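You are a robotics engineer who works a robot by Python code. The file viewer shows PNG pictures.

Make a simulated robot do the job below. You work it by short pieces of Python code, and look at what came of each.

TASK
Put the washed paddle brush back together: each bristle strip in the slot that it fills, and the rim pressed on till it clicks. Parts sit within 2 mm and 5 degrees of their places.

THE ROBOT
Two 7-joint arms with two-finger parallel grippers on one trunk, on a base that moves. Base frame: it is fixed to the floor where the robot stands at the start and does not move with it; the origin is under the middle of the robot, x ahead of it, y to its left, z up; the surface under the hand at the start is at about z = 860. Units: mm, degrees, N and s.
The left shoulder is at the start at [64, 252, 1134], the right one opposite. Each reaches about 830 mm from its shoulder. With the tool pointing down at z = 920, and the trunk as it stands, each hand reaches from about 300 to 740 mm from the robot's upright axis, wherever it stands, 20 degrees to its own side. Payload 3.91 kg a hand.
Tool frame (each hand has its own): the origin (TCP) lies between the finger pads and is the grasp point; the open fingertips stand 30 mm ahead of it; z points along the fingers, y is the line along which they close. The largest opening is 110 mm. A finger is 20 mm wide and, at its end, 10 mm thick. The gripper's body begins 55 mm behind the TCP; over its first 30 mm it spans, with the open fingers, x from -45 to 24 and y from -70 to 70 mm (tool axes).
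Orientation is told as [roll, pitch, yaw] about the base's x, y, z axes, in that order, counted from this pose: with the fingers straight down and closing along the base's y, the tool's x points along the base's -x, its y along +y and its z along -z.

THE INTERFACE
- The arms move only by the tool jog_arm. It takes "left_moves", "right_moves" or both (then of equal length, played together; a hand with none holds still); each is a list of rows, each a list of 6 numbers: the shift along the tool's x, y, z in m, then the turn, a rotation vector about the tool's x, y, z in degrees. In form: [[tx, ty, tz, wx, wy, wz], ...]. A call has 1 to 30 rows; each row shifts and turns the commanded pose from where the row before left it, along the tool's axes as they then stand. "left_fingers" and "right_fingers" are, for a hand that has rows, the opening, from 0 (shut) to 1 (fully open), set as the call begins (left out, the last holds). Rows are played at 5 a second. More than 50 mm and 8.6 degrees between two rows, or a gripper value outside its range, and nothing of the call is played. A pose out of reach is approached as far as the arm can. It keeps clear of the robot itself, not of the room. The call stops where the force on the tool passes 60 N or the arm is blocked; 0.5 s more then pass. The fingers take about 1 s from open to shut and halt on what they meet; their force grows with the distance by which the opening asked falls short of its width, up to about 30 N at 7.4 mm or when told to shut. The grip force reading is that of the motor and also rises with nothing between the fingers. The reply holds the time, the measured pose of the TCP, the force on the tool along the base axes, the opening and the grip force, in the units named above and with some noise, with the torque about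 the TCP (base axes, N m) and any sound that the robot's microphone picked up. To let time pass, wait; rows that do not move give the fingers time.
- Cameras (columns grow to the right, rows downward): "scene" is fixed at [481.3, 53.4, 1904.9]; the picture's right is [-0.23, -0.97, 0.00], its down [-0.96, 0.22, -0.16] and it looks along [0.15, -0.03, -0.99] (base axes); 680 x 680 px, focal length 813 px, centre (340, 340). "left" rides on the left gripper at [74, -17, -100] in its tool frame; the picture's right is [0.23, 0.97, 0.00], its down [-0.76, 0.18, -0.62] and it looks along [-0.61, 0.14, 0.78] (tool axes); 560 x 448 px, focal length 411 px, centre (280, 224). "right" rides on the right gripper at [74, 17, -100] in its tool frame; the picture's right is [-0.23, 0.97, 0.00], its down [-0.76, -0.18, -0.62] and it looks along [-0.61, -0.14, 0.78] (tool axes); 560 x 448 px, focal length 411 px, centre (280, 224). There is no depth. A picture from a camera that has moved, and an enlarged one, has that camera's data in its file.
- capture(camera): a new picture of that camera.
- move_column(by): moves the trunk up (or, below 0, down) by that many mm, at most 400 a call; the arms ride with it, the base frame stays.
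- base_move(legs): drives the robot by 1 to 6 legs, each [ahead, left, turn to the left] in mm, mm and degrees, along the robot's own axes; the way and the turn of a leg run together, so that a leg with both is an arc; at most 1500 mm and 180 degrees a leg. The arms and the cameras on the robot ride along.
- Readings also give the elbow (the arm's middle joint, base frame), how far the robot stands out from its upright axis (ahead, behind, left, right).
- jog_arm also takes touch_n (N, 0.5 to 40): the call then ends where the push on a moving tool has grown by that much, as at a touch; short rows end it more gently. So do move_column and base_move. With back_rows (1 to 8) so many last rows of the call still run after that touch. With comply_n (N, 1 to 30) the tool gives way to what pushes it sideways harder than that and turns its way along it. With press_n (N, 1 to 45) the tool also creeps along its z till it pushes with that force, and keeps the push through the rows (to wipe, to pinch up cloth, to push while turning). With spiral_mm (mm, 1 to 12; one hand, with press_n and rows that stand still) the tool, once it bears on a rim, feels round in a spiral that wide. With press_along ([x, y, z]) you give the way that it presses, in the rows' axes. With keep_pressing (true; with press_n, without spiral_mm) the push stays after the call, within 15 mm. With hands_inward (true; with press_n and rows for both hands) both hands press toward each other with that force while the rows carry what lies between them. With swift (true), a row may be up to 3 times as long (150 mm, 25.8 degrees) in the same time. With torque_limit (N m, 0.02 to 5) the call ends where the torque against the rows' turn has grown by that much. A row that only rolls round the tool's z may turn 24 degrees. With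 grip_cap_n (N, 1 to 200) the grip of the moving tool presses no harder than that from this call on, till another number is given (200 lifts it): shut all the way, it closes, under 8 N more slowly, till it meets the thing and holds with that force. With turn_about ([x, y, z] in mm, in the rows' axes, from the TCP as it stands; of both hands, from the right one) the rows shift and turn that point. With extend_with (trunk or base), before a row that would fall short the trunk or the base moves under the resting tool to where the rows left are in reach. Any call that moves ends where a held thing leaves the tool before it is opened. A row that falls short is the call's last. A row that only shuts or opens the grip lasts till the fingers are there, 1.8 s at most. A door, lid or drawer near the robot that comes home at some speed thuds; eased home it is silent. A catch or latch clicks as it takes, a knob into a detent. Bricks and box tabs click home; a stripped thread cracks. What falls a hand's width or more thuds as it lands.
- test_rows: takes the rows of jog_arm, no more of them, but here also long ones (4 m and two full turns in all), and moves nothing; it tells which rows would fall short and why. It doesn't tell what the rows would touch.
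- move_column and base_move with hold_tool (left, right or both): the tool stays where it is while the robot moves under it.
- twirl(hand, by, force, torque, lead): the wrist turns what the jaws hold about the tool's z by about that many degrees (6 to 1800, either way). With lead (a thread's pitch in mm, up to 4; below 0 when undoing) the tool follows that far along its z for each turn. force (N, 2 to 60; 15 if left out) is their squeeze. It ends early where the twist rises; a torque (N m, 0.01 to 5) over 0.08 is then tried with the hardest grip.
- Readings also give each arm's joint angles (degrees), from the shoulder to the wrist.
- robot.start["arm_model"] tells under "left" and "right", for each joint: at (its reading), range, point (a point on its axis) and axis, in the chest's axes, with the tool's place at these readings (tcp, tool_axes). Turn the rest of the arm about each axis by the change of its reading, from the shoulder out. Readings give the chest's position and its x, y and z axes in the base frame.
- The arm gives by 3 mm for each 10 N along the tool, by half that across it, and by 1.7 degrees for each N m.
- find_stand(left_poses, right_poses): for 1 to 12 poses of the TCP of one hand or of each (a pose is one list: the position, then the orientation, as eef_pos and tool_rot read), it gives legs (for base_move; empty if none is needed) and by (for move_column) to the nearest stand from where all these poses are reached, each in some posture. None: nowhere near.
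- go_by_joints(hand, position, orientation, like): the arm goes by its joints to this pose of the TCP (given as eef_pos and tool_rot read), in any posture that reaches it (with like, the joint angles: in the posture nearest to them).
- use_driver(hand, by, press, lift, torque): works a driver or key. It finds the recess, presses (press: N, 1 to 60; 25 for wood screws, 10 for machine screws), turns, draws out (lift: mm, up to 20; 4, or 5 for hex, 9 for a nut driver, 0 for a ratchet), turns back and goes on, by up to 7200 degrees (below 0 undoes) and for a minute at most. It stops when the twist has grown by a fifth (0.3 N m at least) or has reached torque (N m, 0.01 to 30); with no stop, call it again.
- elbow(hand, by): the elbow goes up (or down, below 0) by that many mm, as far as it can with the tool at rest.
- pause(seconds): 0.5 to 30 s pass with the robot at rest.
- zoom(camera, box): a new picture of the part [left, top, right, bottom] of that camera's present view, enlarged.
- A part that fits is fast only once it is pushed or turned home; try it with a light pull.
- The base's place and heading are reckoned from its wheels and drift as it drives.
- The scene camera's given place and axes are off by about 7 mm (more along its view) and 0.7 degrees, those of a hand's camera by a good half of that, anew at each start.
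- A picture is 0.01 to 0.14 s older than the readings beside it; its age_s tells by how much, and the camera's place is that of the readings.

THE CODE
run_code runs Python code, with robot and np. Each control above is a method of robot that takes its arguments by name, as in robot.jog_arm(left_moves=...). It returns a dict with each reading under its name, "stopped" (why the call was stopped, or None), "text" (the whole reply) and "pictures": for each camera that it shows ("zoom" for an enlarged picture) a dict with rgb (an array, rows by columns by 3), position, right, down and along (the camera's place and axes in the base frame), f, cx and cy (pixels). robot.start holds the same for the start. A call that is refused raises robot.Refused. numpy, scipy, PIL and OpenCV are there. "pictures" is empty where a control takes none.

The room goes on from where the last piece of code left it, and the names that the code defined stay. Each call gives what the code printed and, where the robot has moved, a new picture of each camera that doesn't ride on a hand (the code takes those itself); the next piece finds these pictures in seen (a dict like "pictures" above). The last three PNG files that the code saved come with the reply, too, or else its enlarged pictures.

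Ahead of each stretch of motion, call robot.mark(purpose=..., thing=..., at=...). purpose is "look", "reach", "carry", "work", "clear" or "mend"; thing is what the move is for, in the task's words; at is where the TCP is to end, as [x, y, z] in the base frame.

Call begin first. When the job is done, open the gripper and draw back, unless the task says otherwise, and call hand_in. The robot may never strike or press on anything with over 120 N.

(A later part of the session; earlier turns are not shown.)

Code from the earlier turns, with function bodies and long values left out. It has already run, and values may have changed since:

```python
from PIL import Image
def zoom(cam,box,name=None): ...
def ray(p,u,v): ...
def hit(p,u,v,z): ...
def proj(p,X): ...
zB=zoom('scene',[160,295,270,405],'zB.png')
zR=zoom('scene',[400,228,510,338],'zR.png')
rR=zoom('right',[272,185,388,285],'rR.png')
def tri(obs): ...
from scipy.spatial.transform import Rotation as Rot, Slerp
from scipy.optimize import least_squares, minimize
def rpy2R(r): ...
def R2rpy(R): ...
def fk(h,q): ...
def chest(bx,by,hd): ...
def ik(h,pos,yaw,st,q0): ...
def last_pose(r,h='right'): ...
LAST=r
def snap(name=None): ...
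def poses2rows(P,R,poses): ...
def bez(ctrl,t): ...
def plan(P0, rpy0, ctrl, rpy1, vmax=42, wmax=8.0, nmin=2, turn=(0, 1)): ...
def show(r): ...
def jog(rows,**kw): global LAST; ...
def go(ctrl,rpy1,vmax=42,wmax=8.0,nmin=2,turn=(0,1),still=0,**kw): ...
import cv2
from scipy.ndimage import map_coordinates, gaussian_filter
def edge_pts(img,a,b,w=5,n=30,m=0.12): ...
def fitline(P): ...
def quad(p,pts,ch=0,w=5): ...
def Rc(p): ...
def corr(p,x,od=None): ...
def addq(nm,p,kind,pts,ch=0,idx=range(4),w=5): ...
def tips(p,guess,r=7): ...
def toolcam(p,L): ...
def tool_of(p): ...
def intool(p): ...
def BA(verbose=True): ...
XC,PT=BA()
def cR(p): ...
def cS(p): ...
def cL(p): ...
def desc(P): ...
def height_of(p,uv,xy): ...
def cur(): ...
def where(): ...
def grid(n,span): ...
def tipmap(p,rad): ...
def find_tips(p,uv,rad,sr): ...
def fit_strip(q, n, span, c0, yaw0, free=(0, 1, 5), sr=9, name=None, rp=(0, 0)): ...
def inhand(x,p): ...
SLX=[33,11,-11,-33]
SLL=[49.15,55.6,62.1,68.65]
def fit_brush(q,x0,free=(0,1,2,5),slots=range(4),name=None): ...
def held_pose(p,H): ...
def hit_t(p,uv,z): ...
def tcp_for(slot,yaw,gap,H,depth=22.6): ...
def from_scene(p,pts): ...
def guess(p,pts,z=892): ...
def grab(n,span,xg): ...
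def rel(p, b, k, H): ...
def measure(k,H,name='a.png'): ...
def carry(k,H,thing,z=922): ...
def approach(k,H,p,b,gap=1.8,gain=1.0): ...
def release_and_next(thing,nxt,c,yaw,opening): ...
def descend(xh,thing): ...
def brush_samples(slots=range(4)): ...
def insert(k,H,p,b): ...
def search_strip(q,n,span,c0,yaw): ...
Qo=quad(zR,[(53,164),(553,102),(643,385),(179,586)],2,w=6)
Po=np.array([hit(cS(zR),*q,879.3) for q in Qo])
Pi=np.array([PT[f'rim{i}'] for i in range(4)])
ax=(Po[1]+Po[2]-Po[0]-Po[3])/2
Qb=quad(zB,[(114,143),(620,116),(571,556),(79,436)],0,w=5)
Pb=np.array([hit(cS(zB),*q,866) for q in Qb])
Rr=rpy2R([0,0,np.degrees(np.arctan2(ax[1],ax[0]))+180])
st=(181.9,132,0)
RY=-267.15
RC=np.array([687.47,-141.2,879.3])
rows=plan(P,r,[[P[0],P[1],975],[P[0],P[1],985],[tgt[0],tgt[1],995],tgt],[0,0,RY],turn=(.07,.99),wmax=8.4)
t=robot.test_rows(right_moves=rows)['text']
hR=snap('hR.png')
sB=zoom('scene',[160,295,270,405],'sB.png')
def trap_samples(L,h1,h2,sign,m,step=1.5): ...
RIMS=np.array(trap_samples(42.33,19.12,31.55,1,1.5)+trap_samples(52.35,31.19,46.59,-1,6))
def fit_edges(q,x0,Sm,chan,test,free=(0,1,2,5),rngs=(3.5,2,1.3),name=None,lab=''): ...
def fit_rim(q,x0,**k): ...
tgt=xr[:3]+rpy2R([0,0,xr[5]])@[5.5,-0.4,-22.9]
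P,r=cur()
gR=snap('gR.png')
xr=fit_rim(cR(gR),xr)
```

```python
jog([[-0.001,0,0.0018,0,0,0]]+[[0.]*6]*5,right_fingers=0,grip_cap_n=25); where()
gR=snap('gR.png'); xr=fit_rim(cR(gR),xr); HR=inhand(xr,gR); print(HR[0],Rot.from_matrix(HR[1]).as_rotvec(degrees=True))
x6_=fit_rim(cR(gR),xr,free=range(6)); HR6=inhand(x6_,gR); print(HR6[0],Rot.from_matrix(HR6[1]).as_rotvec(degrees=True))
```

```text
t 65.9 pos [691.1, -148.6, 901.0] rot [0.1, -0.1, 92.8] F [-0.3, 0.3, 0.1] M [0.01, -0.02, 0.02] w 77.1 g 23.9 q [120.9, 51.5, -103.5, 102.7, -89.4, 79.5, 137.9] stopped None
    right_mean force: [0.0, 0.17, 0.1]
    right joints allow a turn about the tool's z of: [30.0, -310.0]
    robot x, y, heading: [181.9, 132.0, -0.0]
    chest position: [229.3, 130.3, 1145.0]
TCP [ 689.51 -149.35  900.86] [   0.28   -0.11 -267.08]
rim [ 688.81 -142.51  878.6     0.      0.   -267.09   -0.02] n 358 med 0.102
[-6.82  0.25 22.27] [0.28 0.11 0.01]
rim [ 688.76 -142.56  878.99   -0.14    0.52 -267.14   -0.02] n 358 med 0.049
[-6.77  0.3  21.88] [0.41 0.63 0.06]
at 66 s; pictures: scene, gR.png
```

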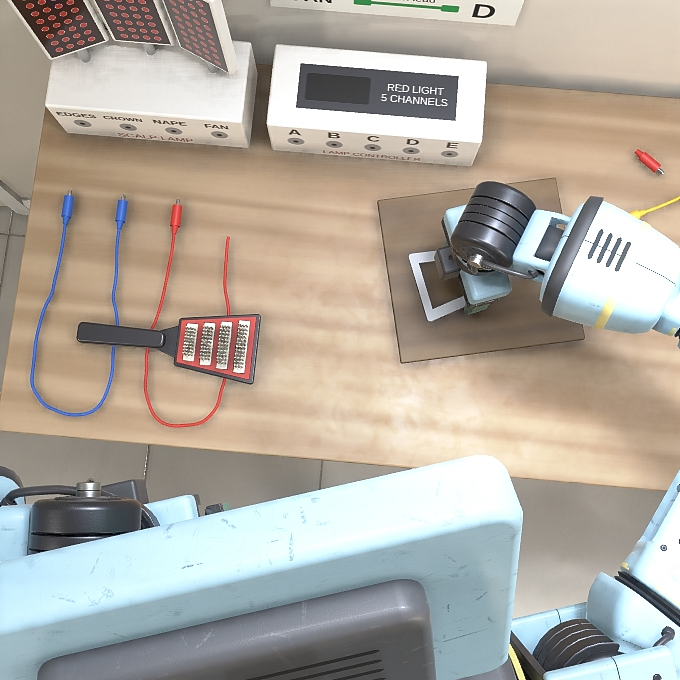

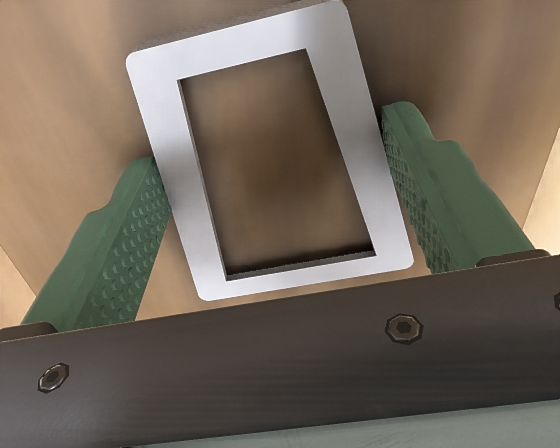

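```python
Qr=np.array([hit(cS(sB),*q,873.6) for q in quad(sB,[(134,157),(594,135),(552,522),(103,413)])]); print(desc(Qr))
B0=[*Qr.mean(0)[:2],873.3,0,0,-108.05]
Rs=rpy2R(B0[3:]); Rt=Rs@HR[1].T; tgt=np.array([B0[0],B0[1],908.5])-Rt@HR[0]; rr=R2rpy(Rt); print(tgt,rr)
robot.mark(purpose='carry',thing='rim',at=[float(tgt[0]),float(tgt[1]),901])
P,r=cur(); rows=plan(P,r,[[P[0],P[1],965],[P[0],P[1],980],[tgt[0],tgt[1],995],tgt],rr,turn=(.03,.96),wmax=8.4); t=robot.test_rows(right_moves=rows)['text']; print(len(rows),t); assert t.startswith('every')
jog(rows); where()
pR=snap('pR.png'); l9=zoom('left',[122,130,282,258],'l9.png')
c,rr=held_pose(pR,HR); xr=fit_rim(cR(pR),np.r_[c,rr],free=range(6),name='a.png'); h=inhand(xr,pR); print(h[0],Rot.from_matrix(h[1]).as_rotvec(degrees=True))
```

```text
(array([671.69, 180.28, 873.6 ]), [95.75, 81.46, 95.78, 53.77], [-99.8, 161.9, 63.6, -18.1])
[673.48 186.91 930.76] [   0.28   -0.11 -108.04]
23 every row is in reach
t 71.0 pos [674.7, 185.9, 931.7] rot [0.5, -0.1, -108.0] F [-0.6, 0.5, -0.4] M [0.0, -0.02, -0.03] w 77.1 g 23.0 q [118.8, 2.4, -95.3, 80.7, -87.8, 85.4, 6.1] stopped None
    right joints allow a turn about the tool's z of: [170.0, -170.0]
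    robot x, y, heading: [181.9, 132.0, -0.0]
    chest position: [227.9, 130.0, 1145.1]
TCP [674.62 184.7  931.31] [   0.51   -0.05 -107.99]
rim [ 672.96  178.06  909.4     0.13    0.61 -108.05    0.01] n 193 med 0.050
[-6.81  0.28 21.92] [0.38 0.66 0.07]
at 71 s; pictures: scene, pR.png, l9.png, a.png
```

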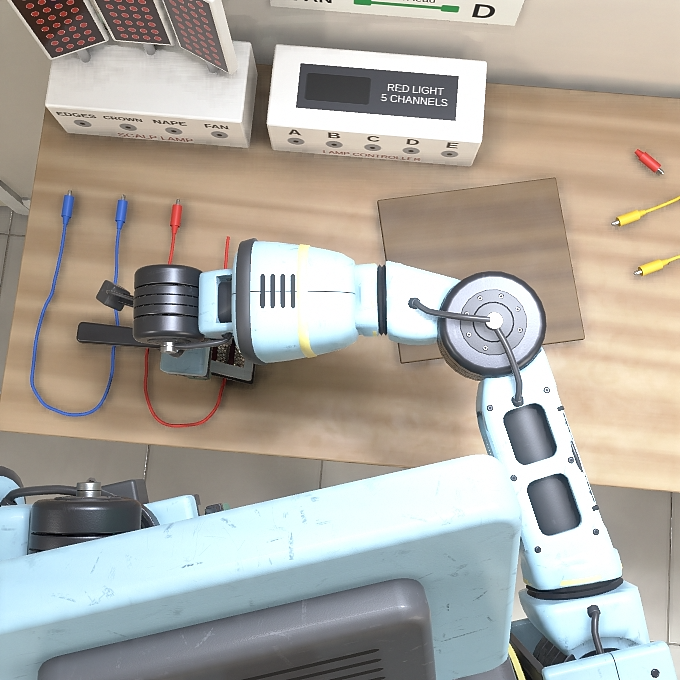

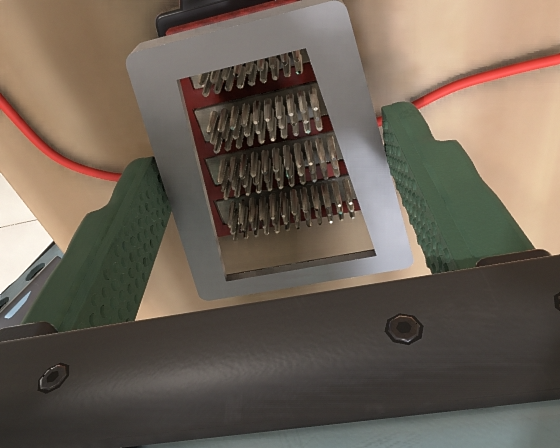

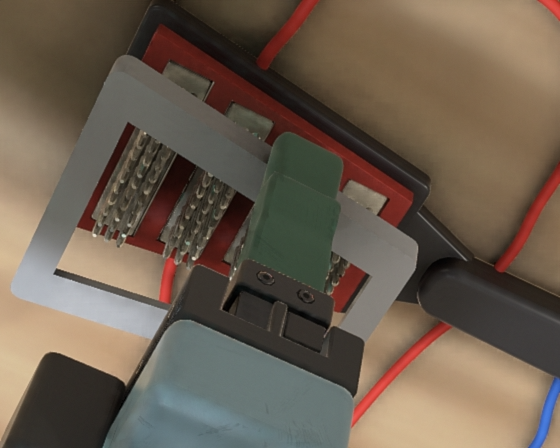

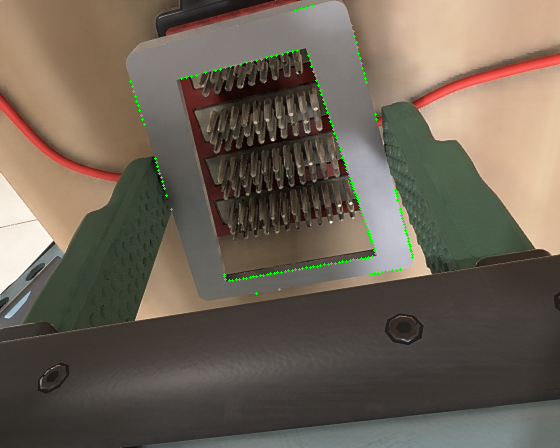

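```python
pz=zoom('right',[165,55,385,231]); 
def bright(p,name,g=0.6): Image.fromarray((255*(p['rgb']/255.)**g).astype(np.uint8)).save(name)
bright(pz,'pz.png')
isred=lambda c: c[0]>1.9*c[1] and c[0]-c[1]>20
def fit_red(q,x0,Sm,**k): return fit_edges(q,x0,Sm,(1,-1,0),lambda a,b: isred(b) and a[0]<1.6*a[1]+4,lab='red',**k)
BS=brush_samples(range(4))
b=fit_red(cR(pz),B0,BS,name='a.png'); b3=fit_red(cR(pz),B0,BS,free=(0,1,5))
def relr(b,c): return rpy2R(b[3:6]).T@(np.array(b[:3])-c[:3])
print('right',relr(b,xr),relr(b3,xr),b[5]-xr[5])
bl=fit_red(cL(l9),B0,BS[:-122],free=(0,1,5))
xl=fit_rim(cL(l9),np.r_[xr[:3],0,0,xr[5]],name='b.png'); print('left',relr(bl,xl),bl[5]-xl[5])
```

```text
red [ 672.27  178.77  872.85    0.      0.   -108.      0.56] n 218 med 0.038
red [ 672.47  178.93  873.3     0.      0.   -107.98    0.56] n 216 med 0.041
right [ 0.46 -0.88 36.55] [ 0.67 -0.74 36.1 ] 0.054862371863194426
red [ 673.56  181.65  873.3     0.      0.   -108.34    0.2 ] n 191 med 0.080
rim [ 671.07  180.5   912.7     0.      0.   -108.04   -0.02] n 149 med 0.070
left [ 1.87  2.   39.4 ] -0.30419462613453163
at 71 s; pictures: pz.png, a.png, b.png
```

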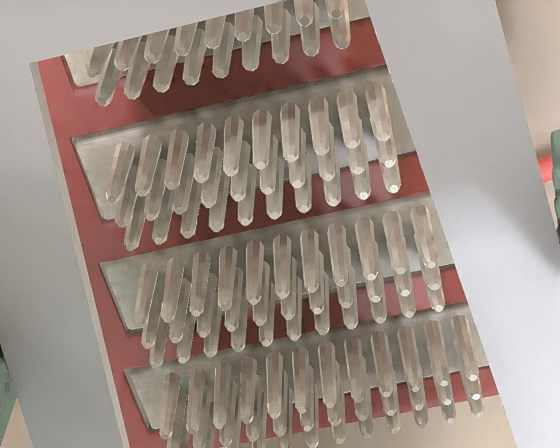

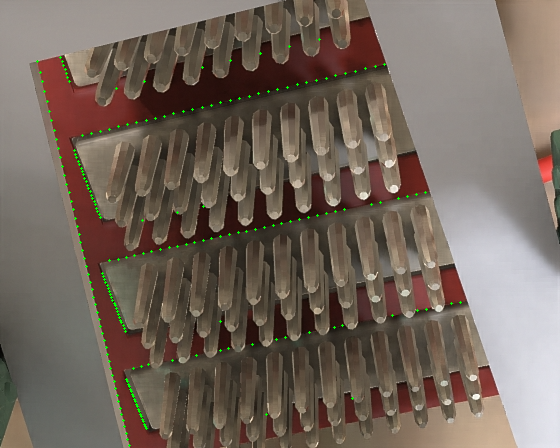

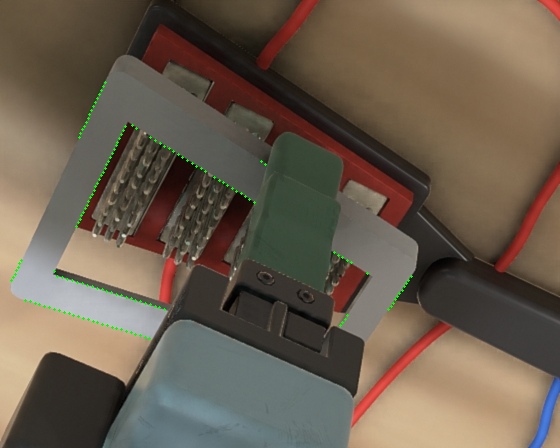

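```python
BSs=BS[:-122]; BSs=BSs[(BSs[:,2]>0.5)]  # near edges of the slots
ends=BS[:-122]; ends=ends[np.abs(ends[:,3])>0.5]
far=np.array([(-47.4,y,1,0) for y in np.arange(-30,30,1.)])
BS2=np.r_[BS[:-122],far]
b=fit_red(cR(pz),b,BS2,name='a.png',rngs=(2,1.3)); b3=fit_red(cR(pz),b3,BS2,free=(0,1,5),rngs=(2,1.3)); b6=fit_red(cR(pz),b,BS2,free=range(6),rngs=(2,1.3))
print('right',relr(b,xr),relr(b3,xr),relr(b6,xr),b[5]-xr[5])
for k,uv in ((1,(69.5,137)),(2,(98,262.5)),(3,(122.5,368.5))):
    X=hit(cR(pz),*uv,873.2); print(k,relr(np.r_[X,0,0,-108.05],xr)-[SLX[k]+7.5,-SLL[k]/2,0])
xl=fit_rim(cL(l9),np.r_[673.5,180,909.5,0,0,xr[5]],free=(0,1,5)); print('left',relr(bl,xl),bl[5]-xl[5])
```

```text
red [ 671.86  179.44  872.74    0.      0.   -108.03    0.  ] n 192 med 0.044
red [ 672.1   179.67  873.3     0.      0.   -108.01   -0.02] n 192 med 0.045
red [ 672.3   179.72  873.64   -0.29    0.51 -108.16    0.  ] n 194 med 0.041
right [ 0.97 -1.47 36.66] [ 1.26 -1.32 36.1 ] [ 1.05 -0.97 35.78] 0.01661767980544937
1 [ 1.35 -1.28 36.2 ]
2 [ 1.32 -1.29 36.2 ]
3 [ 1.57 -1.16 36.2 ]
rim [ 673.78  179.64  909.5     0.      0.   -108.04   -0.09] n 110 med 0.041
left [ 1.83 -0.84 36.2 ] -0.3013924967323902
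at 71 s; pictures: a.png
```

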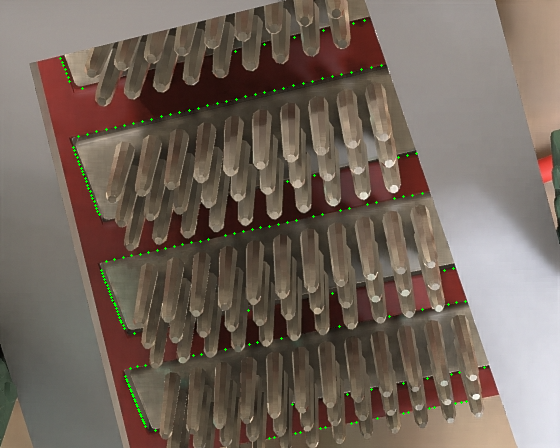

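```python
P,r=cur(); D=rpy2R([0,0,-108.05])@[1.1,-1.1,0]
go([P+D+[0,0,-2],P+D+[0,0,-6],P+D+[0,0,-24.8]],r,vmax=5,touch_n=2.5); where()
def meas_rim(b0,names=('a.png','l9.png')):
    pR=zoom('right',[90,0,470,304],'pR.png'); c,rr=held_pose(pR,HR); xr=fit_rim(cR(pR),np.r_[c,rr],free=range(6)); h=inhand(xr,pR); print('in hand',h[0],Rot.from_matrix(h[1]).as_rotvec(degrees=True))
    pz=zoom('right',[140,50,420,274]); b=fit_red(cR(pz),b0,BS2,name=names[0]); b6=fit_red(cR(pz),b,BS2,free=range(6),rngs=(2,1.3))
    print('right',relr(b,xr),relr(b6,xr),b[5]-xr[5],b6[3:6]-xr[3:6])
    l9=zoom('left',[122,130,282,258],names[1])
    return xr,b,b6,pz,l9
xr,b,b6,pz,l9=meas_rim(B0)
```

```text
t 72.8 pos [673.9, 187.9, 907.0] rot [0.5, -0.1, -108.1] F [0.0, -0.4, 0.2] M [0.02, 0.03, 0.02] w 77.1 g 23.3 q [116.6, 1.9, -96.7, 80.3, -89.6, 83.5, 6.4] stopped None
    right joints allow a turn about the tool's z of: [170.0, -170.0]
    robot x, y, heading: [181.9, 132.0, -0.0]
    chest position: [227.9, 130.0, 1145.1]
TCP [672.8  188.22 905.8 ] [   0.71   -0.08 -108.1 ]
rim [ 671.22  181.56  883.91    0.32    0.54 -108.16   -0.  ] n 300 med 0.016
in hand [-6.79  0.3  21.91] [0.38 0.62 0.07]
no fit
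no fit
right [ -0.61 -59.05  12.31] [ -0.61 -59.05  12.31] 0.10279668619654103 [-0.32 -0.54  0.1 ]
at 73 s; pictures: scene, pR.png, l9.png
```

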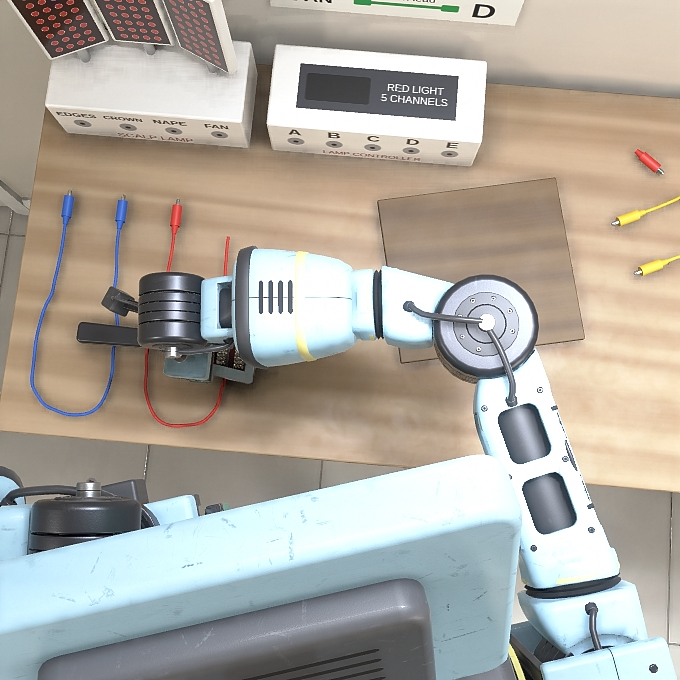

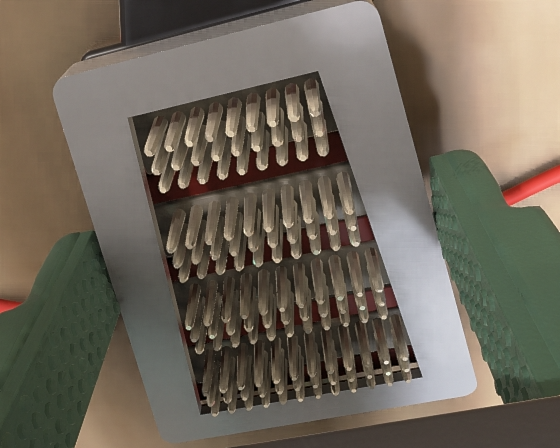

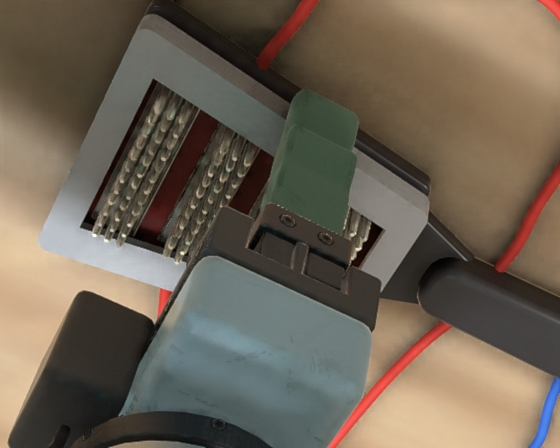

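```python
NS=[9,10,11,12];SP=[33,39.5,46,52.5]
# strips' places in the brush, from the scene picture taken before
bs=np.r_[Qr.mean(0),0,0,-108.1]; OFF=[]
for k,pts in enumerate([[(169,173),(236,179),(208,409),(141,403)],[(274,169),(342,175),(312,435),(245,429)],[(380,162),(448,168),(415,459),(347,453)],[(490,156),(557,162),(521,484),(454,478)]]):
    Q=np.array([hit(cS(sB),*q,873.6) for q in quad(sB,pts,2,w=3)]); o=relr(np.r_[Q.mean(0),0,0,-108.1],bs); OFF.append(o); print(k,o)
pz=zoom('right',[170,45,390,221],'pz.png')
for k in (0,1,2):
    c0=xr[:3]+rpy2R([0,0,-108.1])@[SLX[k],0,-7.5]
    c=search_strip(cR(pz),NS[k],SP[k],c0,-108.1); x,_,ok=fit_strip(cR(pz),NS[k],SP[k],c,-108.1,free=(0,1,2,5),sr=5,rp=(0.3,0.5),name='a.png' if k==0 else None)
    print('  brush against rim',rpy2R(xr[3:6]).T@(x[:3]-xr[:3])-OFF[k])
L_=BS2[np.abs(BS2[:,2])>.5]
for z in (872,873,874):
    b=fit_red(cR(pz),np.r_[xr[:2],z,0,0,-108.1],L_,free=(1,5)); print(z,relr(b,xr))
```

```text
0 [32.64 -0.06  0.  ]
1 [10.71 -0.2   0.  ]
2 [-10.71  -0.     0.  ]
3 [-33.33   0.34   0.  ]
strip [ 682.03  212.3   890.33    0.3     0.5  -107.89   33.  ] n 27 rms px 0.92
  brush against rim [-0.01  0.79 -6.11]
strip [ 675.15  191.81  890.39    0.3     0.5  -107.91   39.5 ] n 30 rms px 0.33
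  brush against rim [ 0.31  0.77 -6.37]
strip [ 668.53  171.18  889.76    0.3     0.5  -107.89   46.  ] n 16 rms px 0.18
  brush against rim [ 0.06  0.72 -5.95]
red [ 671.22  181.14  872.      0.      0.   -108.12    0.  ] n 63 med 0.049
872 [-0.4   0.13 11.91]
red [ 671.22  181.64  873.      0.      0.   -108.14   -0.02] n 62 med 0.078
873 [ 0.08 -0.03 10.91]
red [ 671.22  182.15  874.      0.      0.   -108.12   -0.07] n 55 med 0.031
874 [ 0.56 -0.18  9.91]
at 73 s; pictures: pz.png, a.png
```

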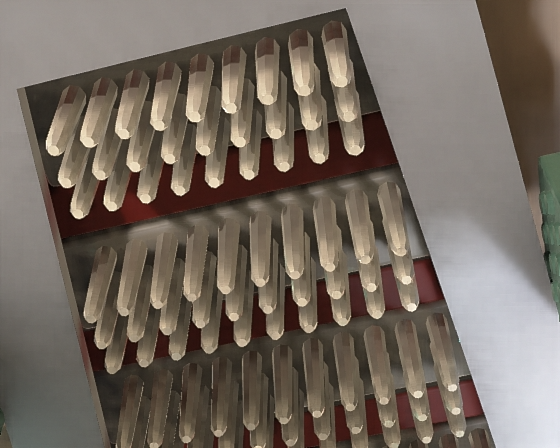

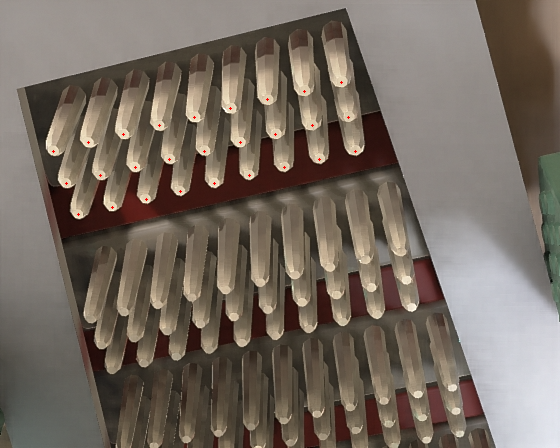

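```python
rows=[[-0.0001,0.0005,0.0005,0,0,0]]+[[0,0,0.0011,0,0,0]]*8
jog(rows,touch_n=4); where()
def meas2():
    pR=zoom('right',[90,0,470,304],'pR.png'); c,rr=held_pose(pR,HR); xr=fit_rim(cR(pR),np.r_[c,rr],free=range(6)); h=inhand(xr,pR); print('in hand',h[0],Rot.from_matrix(h[1]).as_rotvec(degrees=True))
    pz=zoom('right',[170,55,390,231])
    for k in (0,1):
        best=None
        for dz in (-8,-10.5,-13):
            c0=xr[:3]+rpy2R([0,0,-108.1])@[SLX[k],0,dz]
            c=search_strip(cR(pz),NS[k],SP[k],c0,-108.1); x,_,ok=fit_strip(cR(pz),NS[k],SP[k],c,-108.1,free=(0,1,2,5),sr=5,rp=(0.3,0.5))
            if best is None or ok.sum()>best[0]: best=(ok.sum(),x)
        print('  brush against rim',rpy2R(xr[3:6]).T@(best[1][:3]-xr[:3])-OFF[k])
    zoom('left',[122,130,282,258],'l9.png')
meas2()
```

```text
t 75.2 pos [673.2, 187.4, 900.0] rot [0.3, 0.0, -108.1] F [0.2, -0.1, 1.1] M [0.03, 0.06, -0.02] w 77.1 g 22.5 q [116.0, 2.0, -97.1, 80.3, -90.0, 83.0, 6.4] stopped stopped in row 9 (right hand): the force on the tool changed by as much as was asked; the commanded pose now lies on the row's line, as far along as the tool got
    right joints allow a turn about the tool's z of: [160.0, -170.0]
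    robot x, y, heading: [181.9, 132.0, -0.0]
    chest position: [227.9, 130.1, 1145.0]
    heard: snap
    stopped in row 9 (right hand): the force on the tool changed by as much as was asked; the commanded pose now lies on the row's line, as far along as the tool got
TCP [671.57 186.93 899.46] [   0.38   -0.06 -108.09]
rim [ 669.89  180.31  877.58   -0.05    0.48 -108.15    0.  ] n 255 med 0.024
in hand [-6.79  0.31 21.89] [0.43 0.53 0.06]
strip [ 680.    211.15  890.65    0.3     0.5  -107.85   33.  ] n 25 rms px 0.92
strip [ 680.    211.16  890.65    0.3     0.5  -107.86   33.  ] n 25 rms px 0.87
strip [ 680.03  211.19  890.73    0.3     0.5  -107.9    33.  ] n 24 rms px 0.58
  brush against rim [ -0.08   0.05 -12.8 ]
strip [ 673.16  190.72  890.95    0.3     0.5  -107.84   39.5 ] n 30 rms px 0.31
strip [ 673.14  190.7   890.89    0.3     0.5  -107.85   39.5 ] n 30 rms px 0.28
strip [ 673.14  190.69  890.87    0.3     0.5  -107.85   39.5 ] n 30 rms px 0.26
  brush against rim [  0.3    0.05 -13.28]
at 75 s; pictures: scene, pR.png, l9.png
```

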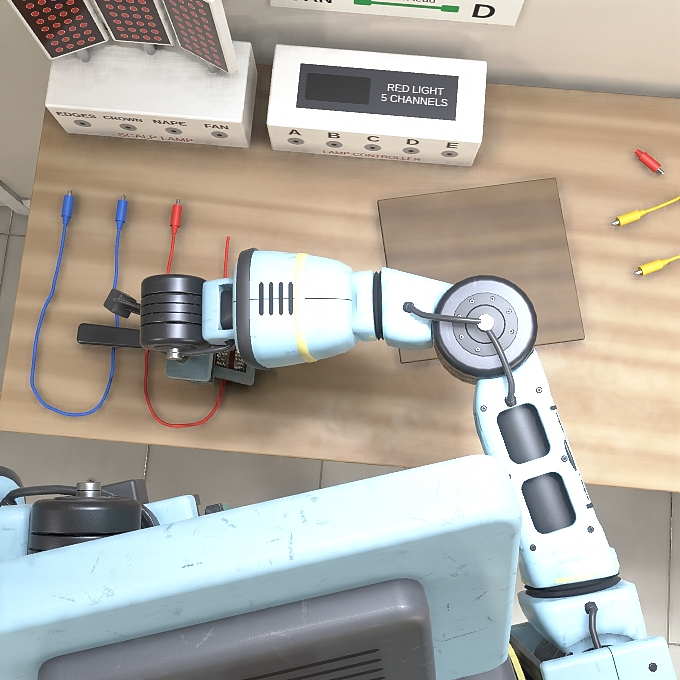

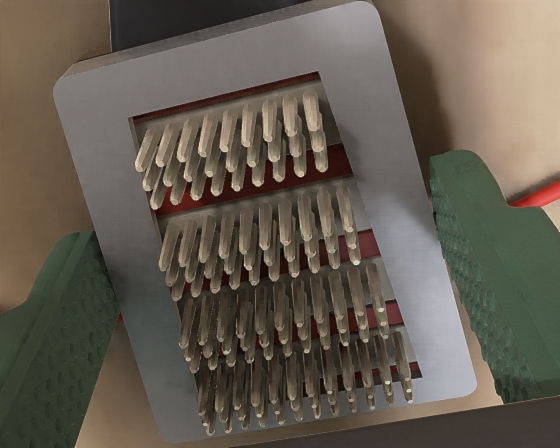

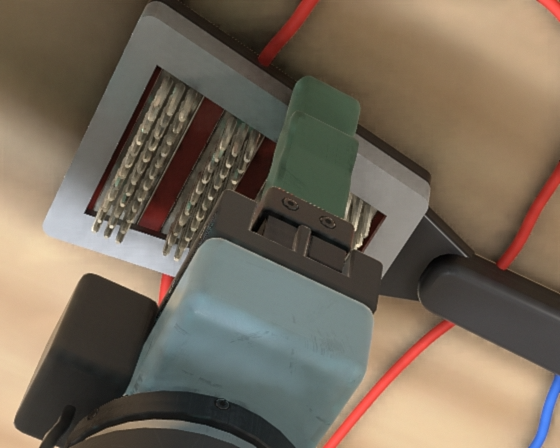

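```python
robot.mark(purpose='work',thing='rim',at=[672.5,187,899])
jog([[0.]*6]*4,press_n=20); where()
meas2(); e=zoom('left',[150,120,260,208],'e.png')
```

```text
t 76.3 pos [672.8, 188.2, 899.3] rot [0.8, -0.2, -108.3] F [-1.2, -0.9, 17.6] M [-0.16, 0.12, -0.06] w 77.1 g 22.9 q [115.9, 1.7, -97.2, 79.9, -90.2, 83.0, 6.4] stopped None
    right_mean force: [-0.39, -1.28, 14.1]
    right joints allow a turn about the tool's z of: [160.0, -170.0]
    robot x, y, heading: [181.9, 132.0, -0.0]
    chest position: [227.7, 131.3, 1146.3]
TCP [672.23 187.96 899.8 ] [   0.64   -0.14 -108.11]
rim [ 670.54  180.95  878.72   -0.27    0.48 -108.05    0.  ] n 245 med 0.026
in hand [-7.14  0.33 21.1 ] [ 0.9   0.62 -0.06]
strip [ 680.76  211.88  892.21    0.3     0.5  -107.79   33.  ] n 26 rms px 0.55
strip [ 680.77  211.91  892.24    0.3     0.5  -107.77   33.  ] n 24 rms px 0.37
strip [ 680.76  211.92  892.23    0.3     0.5  -107.76   33.  ] n 24 rms px 0.38
  brush against rim [  0.04   0.13 -13.22]
strip [ 673.84  191.37  892.17    0.3     0.5  -107.65   39.5 ] n 30 rms px 0.28
strip [ 673.83  191.37  892.15    0.3     0.5  -107.66   39.5 ] n 30 rms px 0.26
strip [ 673.83  191.37  892.15    0.3     0.5  -107.66   39.5 ] n 30 rms px 0.27
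  brush against rim [  0.32   0.04 -13.36]
at 76 s; pictures: scene, pR.png, l9.png, e.png
```

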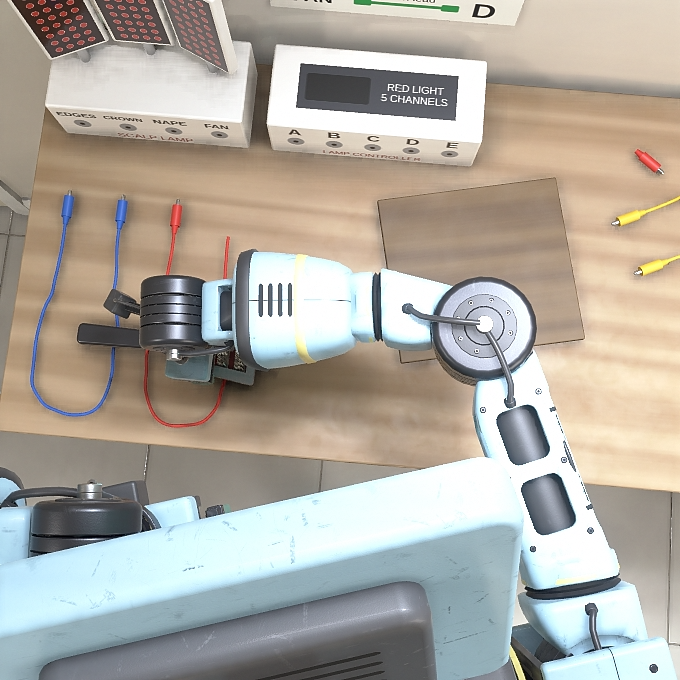

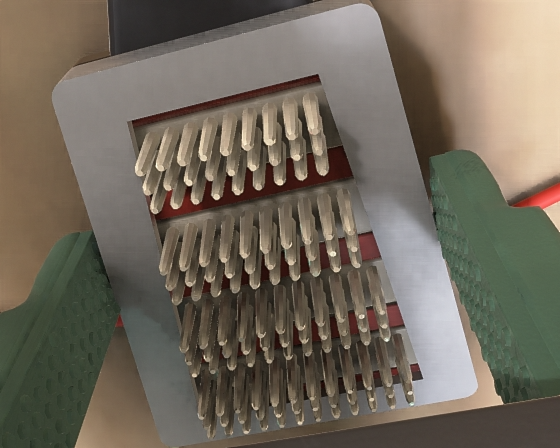

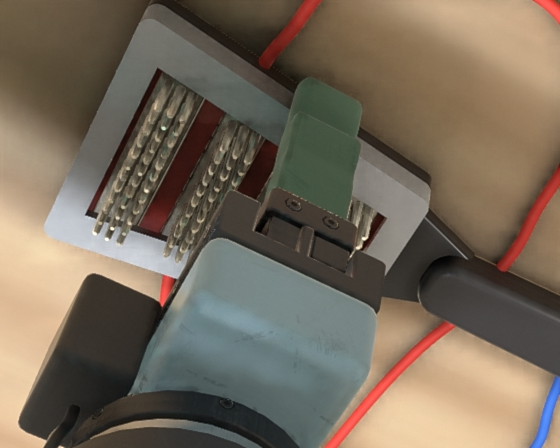

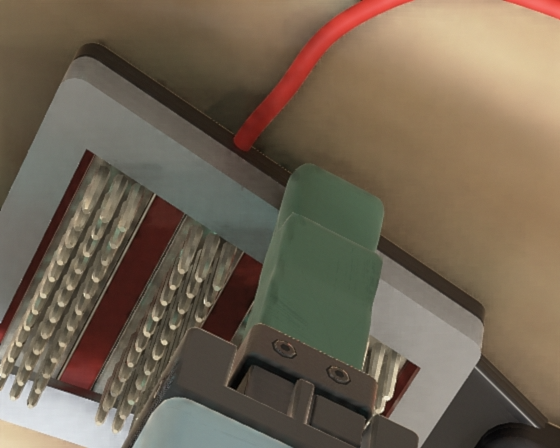

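```python
robot.mark(purpose='work',thing='rim',at=[672.5,187,902.5])
jog([[0,0,-0.0015,0,0,0]]*2+[[0.]*6]*3); where()
meas2(); e=zoom('left',[150,120,260,208],'e.png')
```

```text
t 77.4 pos [672.8, 188.2, 899.2] rot [0.7, 0.0, -108.1] F [1.0, 0.7, 14.6] M [-0.14, 0.11, -0.03] w 77.0 g 23.0 q [115.8, 1.8, -97.2, 80.1, -90.3, 82.9, 6.5] stopped None
    right_mean force: [0.44, 0.62, 14.41]
    right joints allow a turn about the tool's z of: [160.0, -170.0]
    robot x, y, heading: [181.9, 132.0, -0.0]
    chest position: [228.1, 131.6, 1146.2]
TCP [672.2  187.98 899.69] [   0.63   -0.06 -108.08]
rim [ 670.47  180.85  878.9    -0.32    0.52 -108.04    0.  ] n 246 med 0.027
in hand [-7.29  0.34 20.8 ] [ 0.95  0.58 -0.04]
strip [ 680.72  211.84  892.49    0.3     0.5  -107.78   33.  ] n 27 rms px 0.75
strip [ 680.59  211.78  892.12    0.3     0.5  -107.44   33.  ] n 27 rms px 2.03
strip [ 680.72  211.85  892.47    0.3     0.5  -107.77   33.  ] n 27 rms px 0.73
  brush against rim [  0.12   0.14 -13.29]
strip [ 673.78  191.28  892.36    0.3     0.5  -107.62   39.5 ] n 30 rms px 0.58
strip [ 673.77  191.27  892.32    0.3     0.5  -107.63   39.5 ] n 30 rms px 0.45
strip [ 673.77  191.28  892.33    0.3     0.5  -107.64   39.5 ] n 30 rms px 0.40
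  brush against rim [  0.35   0.04 -13.36]
at 77 s; pictures: scene, pR.png, l9.png, e.png
```

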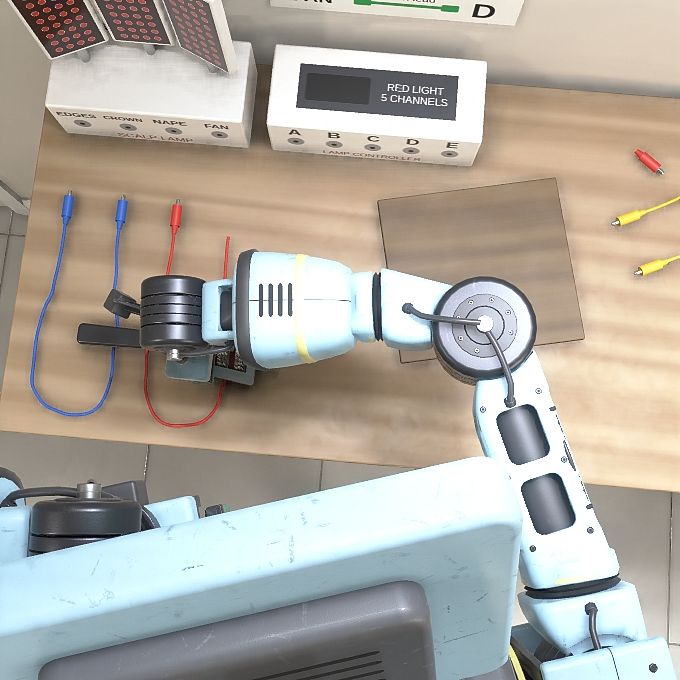

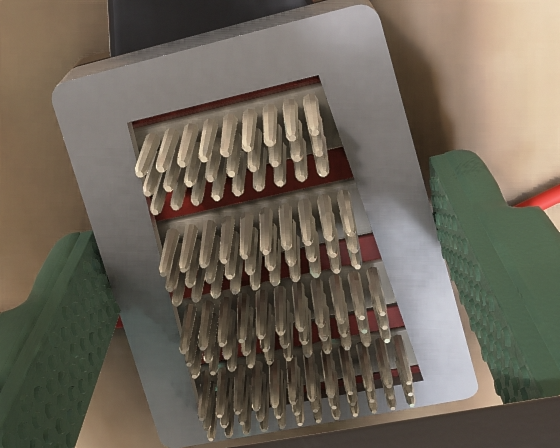

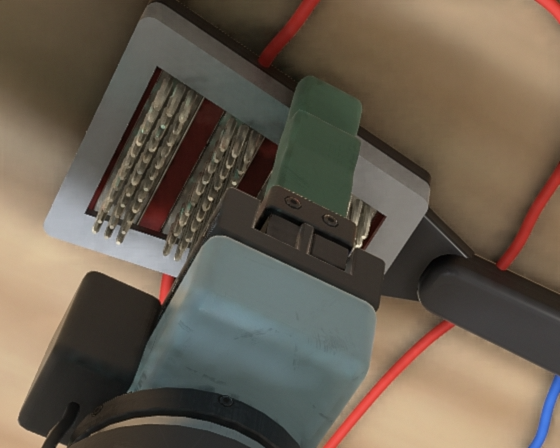

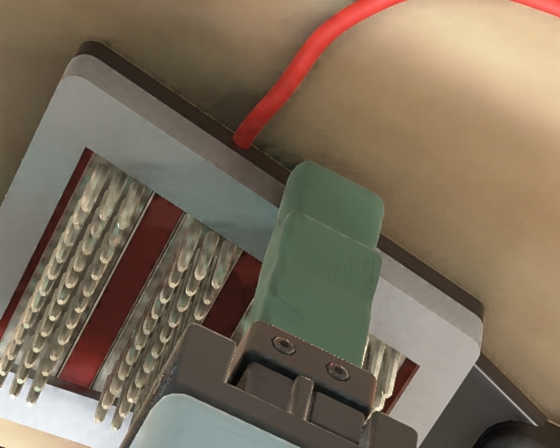

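```python
jog([[0,0,-0.004,0,0,0],[0,0,-0.004,0,0,0],[0,0,-0.002,0,0,0],[0,0,-0.0015,0,0,0]]+[[0.]*6]*3); where()
meas2(); e=zoom('left',[150,120,260,208],'e.png')
```

```text
t 78.9 pos [672.6, 186.4, 906.6] rot [0.6, 0.0, -108.1] F [0.1, 0.0, -1.3] M [0.02, -0.02, 0.0] w 77.0 g 23.2 q [116.4, 2.1, -96.7, 80.6, -89.8, 83.5, 6.6] stopped None
    right_mean force: [-0.3, 0.27, -1.27]
    right joints allow a turn about the tool's z of: [160.0, -170.0]
    robot x, y, heading: [181.9, 132.0, -0.0]
    chest position: [229.4, 129.5, 1146.4]
TCP [671.73 186.81 904.53] [   0.62   -0.17 -108.08]
rim [ 669.99  179.65  883.76   -0.33    0.38 -108.03    0.01] n 241 med 0.027
in hand [-7.29  0.34 20.8 ] [ 0.95  0.54 -0.04]
strip [ 680.25  210.66  897.29    0.3     0.5  -107.77   33.  ] n 27 rms px 0.72
strip [ 680.19  210.64  897.12    0.3     0.5  -107.65   33.  ] n 24 rms px 1.03
strip [ 680.24  210.68  897.27    0.3     0.5  -107.79   33.  ] n 27 rms px 0.71
  brush against rim [  0.12   0.14 -13.32]
strip [ 673.35  190.16  897.3     0.3     0.5  -107.65   39.5 ] n 29 rms px 0.33
strip [ 673.33  190.15  897.27    0.3     0.5  -107.65   39.5 ] n 29 rms px 0.30
strip [ 673.32  190.13  897.22    0.3     0.5  -107.64   39.5 ] n 28 rms px 0.28
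  brush against rim [  0.42   0.06 -13.47]
at 79 s; pictures: scene, pR.png, l9.png, e.png
```

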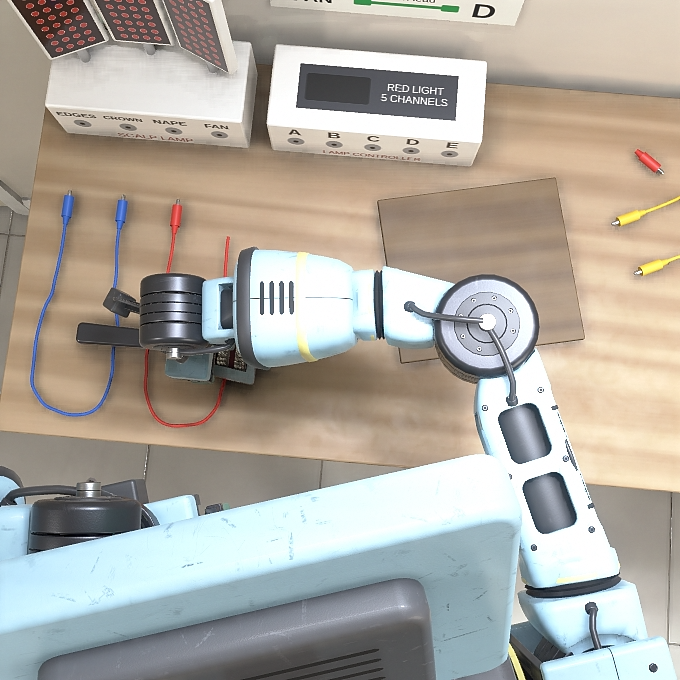

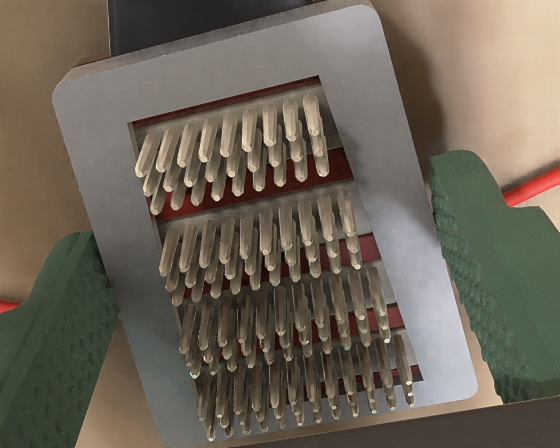

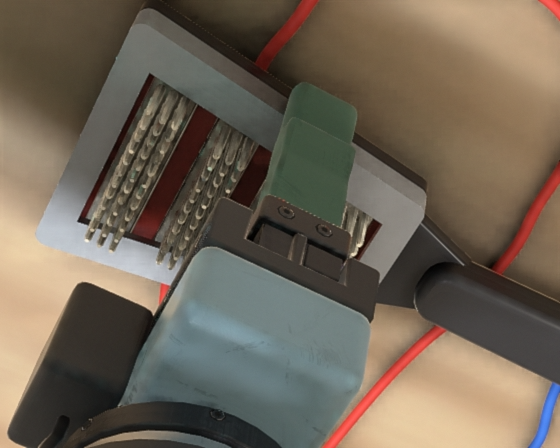

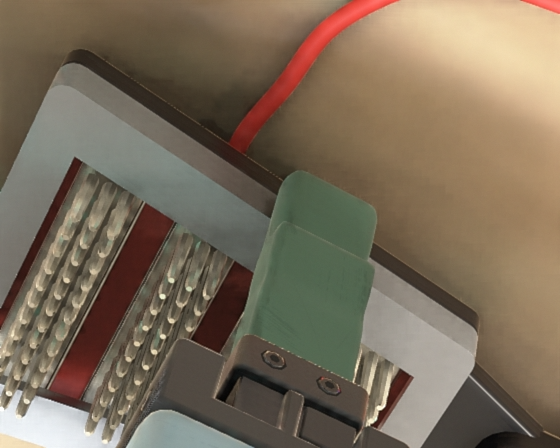

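```python
robot.mark(purpose='carry',thing='paddle brush',at=[672,187,898.5])
jog([[0,0,0.002,0,0,0]]*2+[[0,0,0.0013,0,0,0]]*5,touch_n=2.5); P,r=where()
assert LAST['right_contact_force'][2]>-0.9 or LAST['stopped']
robot.mark(purpose='clear',thing='paddle brush',at=[620,30,1030])
jog([[0.]*6],right_fingers=1.0)
go([[P[0],P[1],970],[P[0],P[1],1010],[620,30,1030]],[0,0,-108]); where()
sF=zoom('scene',[160,295,270,405],'sF.png'); lF=zoom('left',[122,130,262,242],'lF.png')
```

```text
t 80.5 pos [672.2, 188.7, 900.1] rot [0.6, 0.0, -108.1] F [-0.5, 0.6, -0.3] M [-0.05, -0.04, 0.0] w 77.0 g 22.9 q [115.9, 1.9, -97.1, 80.3, -90.3, 83.0, 6.6] stopped stopped in row 5 (right hand): the force on the tool changed by as much as was asked; the commanded pose now lies on the row's line, as far along as the tool got
    right joints allow a turn about the tool's z of: [160.0, -170.0]
    robot x, y, heading: [181.9, 132.0, -0.0]
    chest position: [229.3, 129.5, 1146.4]
    stopped in row 5 (right hand): the force on the tool changed by as much as was asked; the commanded pose now lies on the row's line, as far along as the tool got
TCP [672.45 188.21 898.1 ] [   0.56   -0.13 -108.09]
t 81.0 pos [672.2, 188.7, 900.2] rot [0.6, 0.0, -108.1] F [-0.4, 0.6, 0.1] M [-0.01, -0.03, 0.04] w 110.1 g 0.1 q [115.9, 1.9, -97.1, 80.3, -90.3, 83.0, 6.6] stopped None
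    right_mean force: [-0.07, -0.03, 0.29]
    right joints allow a turn about the tool's z of: [160.0, -170.0]
    robot x, y, heading: [181.9, 132.0, -0.0]
    chest position: [229.3, 129.5, 1146.4]
t 83.0 pos [619.0, 27.8, 1031.3] rot [-0.1, 0.2, -108.0] F [-0.9, 0.8, -0.3] M [0.0, 0.02, -0.01] w 110.1 g 0.0 q [127.5, 31.5, -87.7, 111.7, -78.4, 93.8, 8.8] stopped None
    right joints allow a turn about the tool's z of: [180.0, -180.0]
    robot x, y, heading: [181.9, 132.0, -0.0]
    chest position: [229.3, 129.3, 1146.5]
TCP [ 618.77   26.5  1030.16] [  -0.07    0.28 -108.03]
at 83 s; pictures: scene, sF.png, lF.png
```

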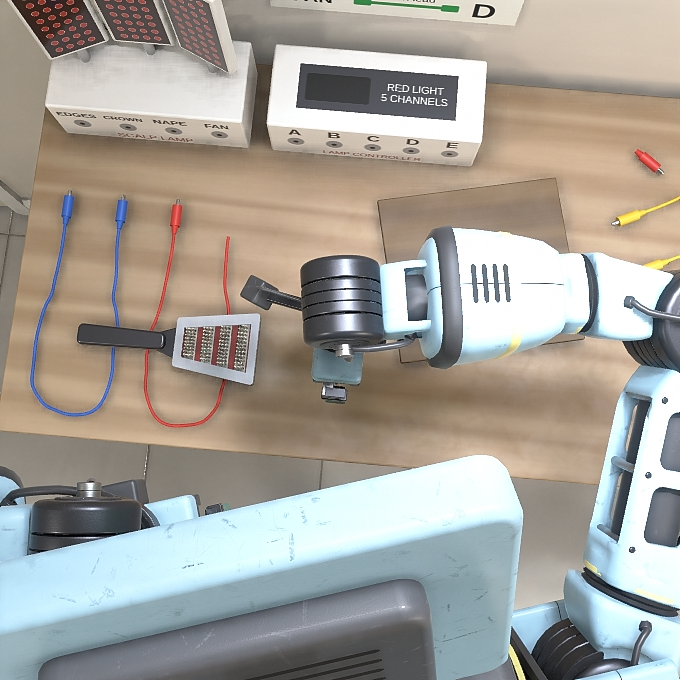

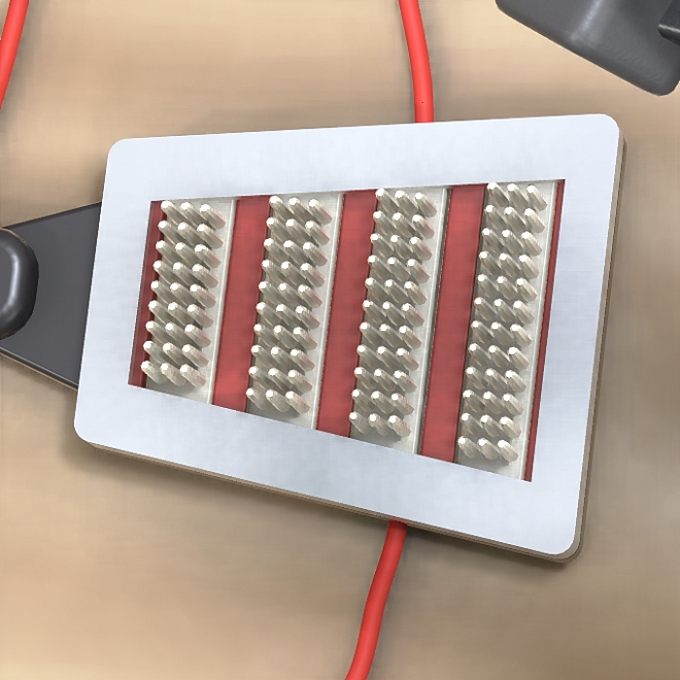

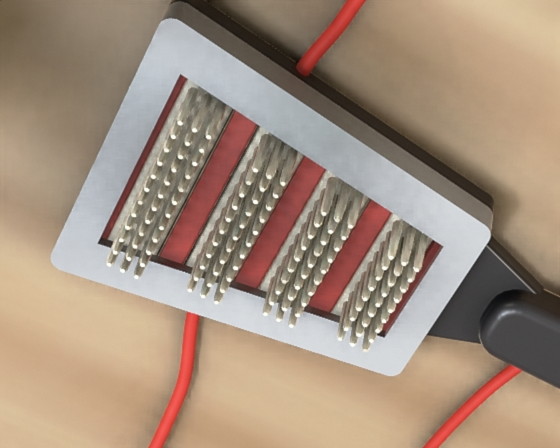

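Request:
hand_in()

```text
Handed in.
```

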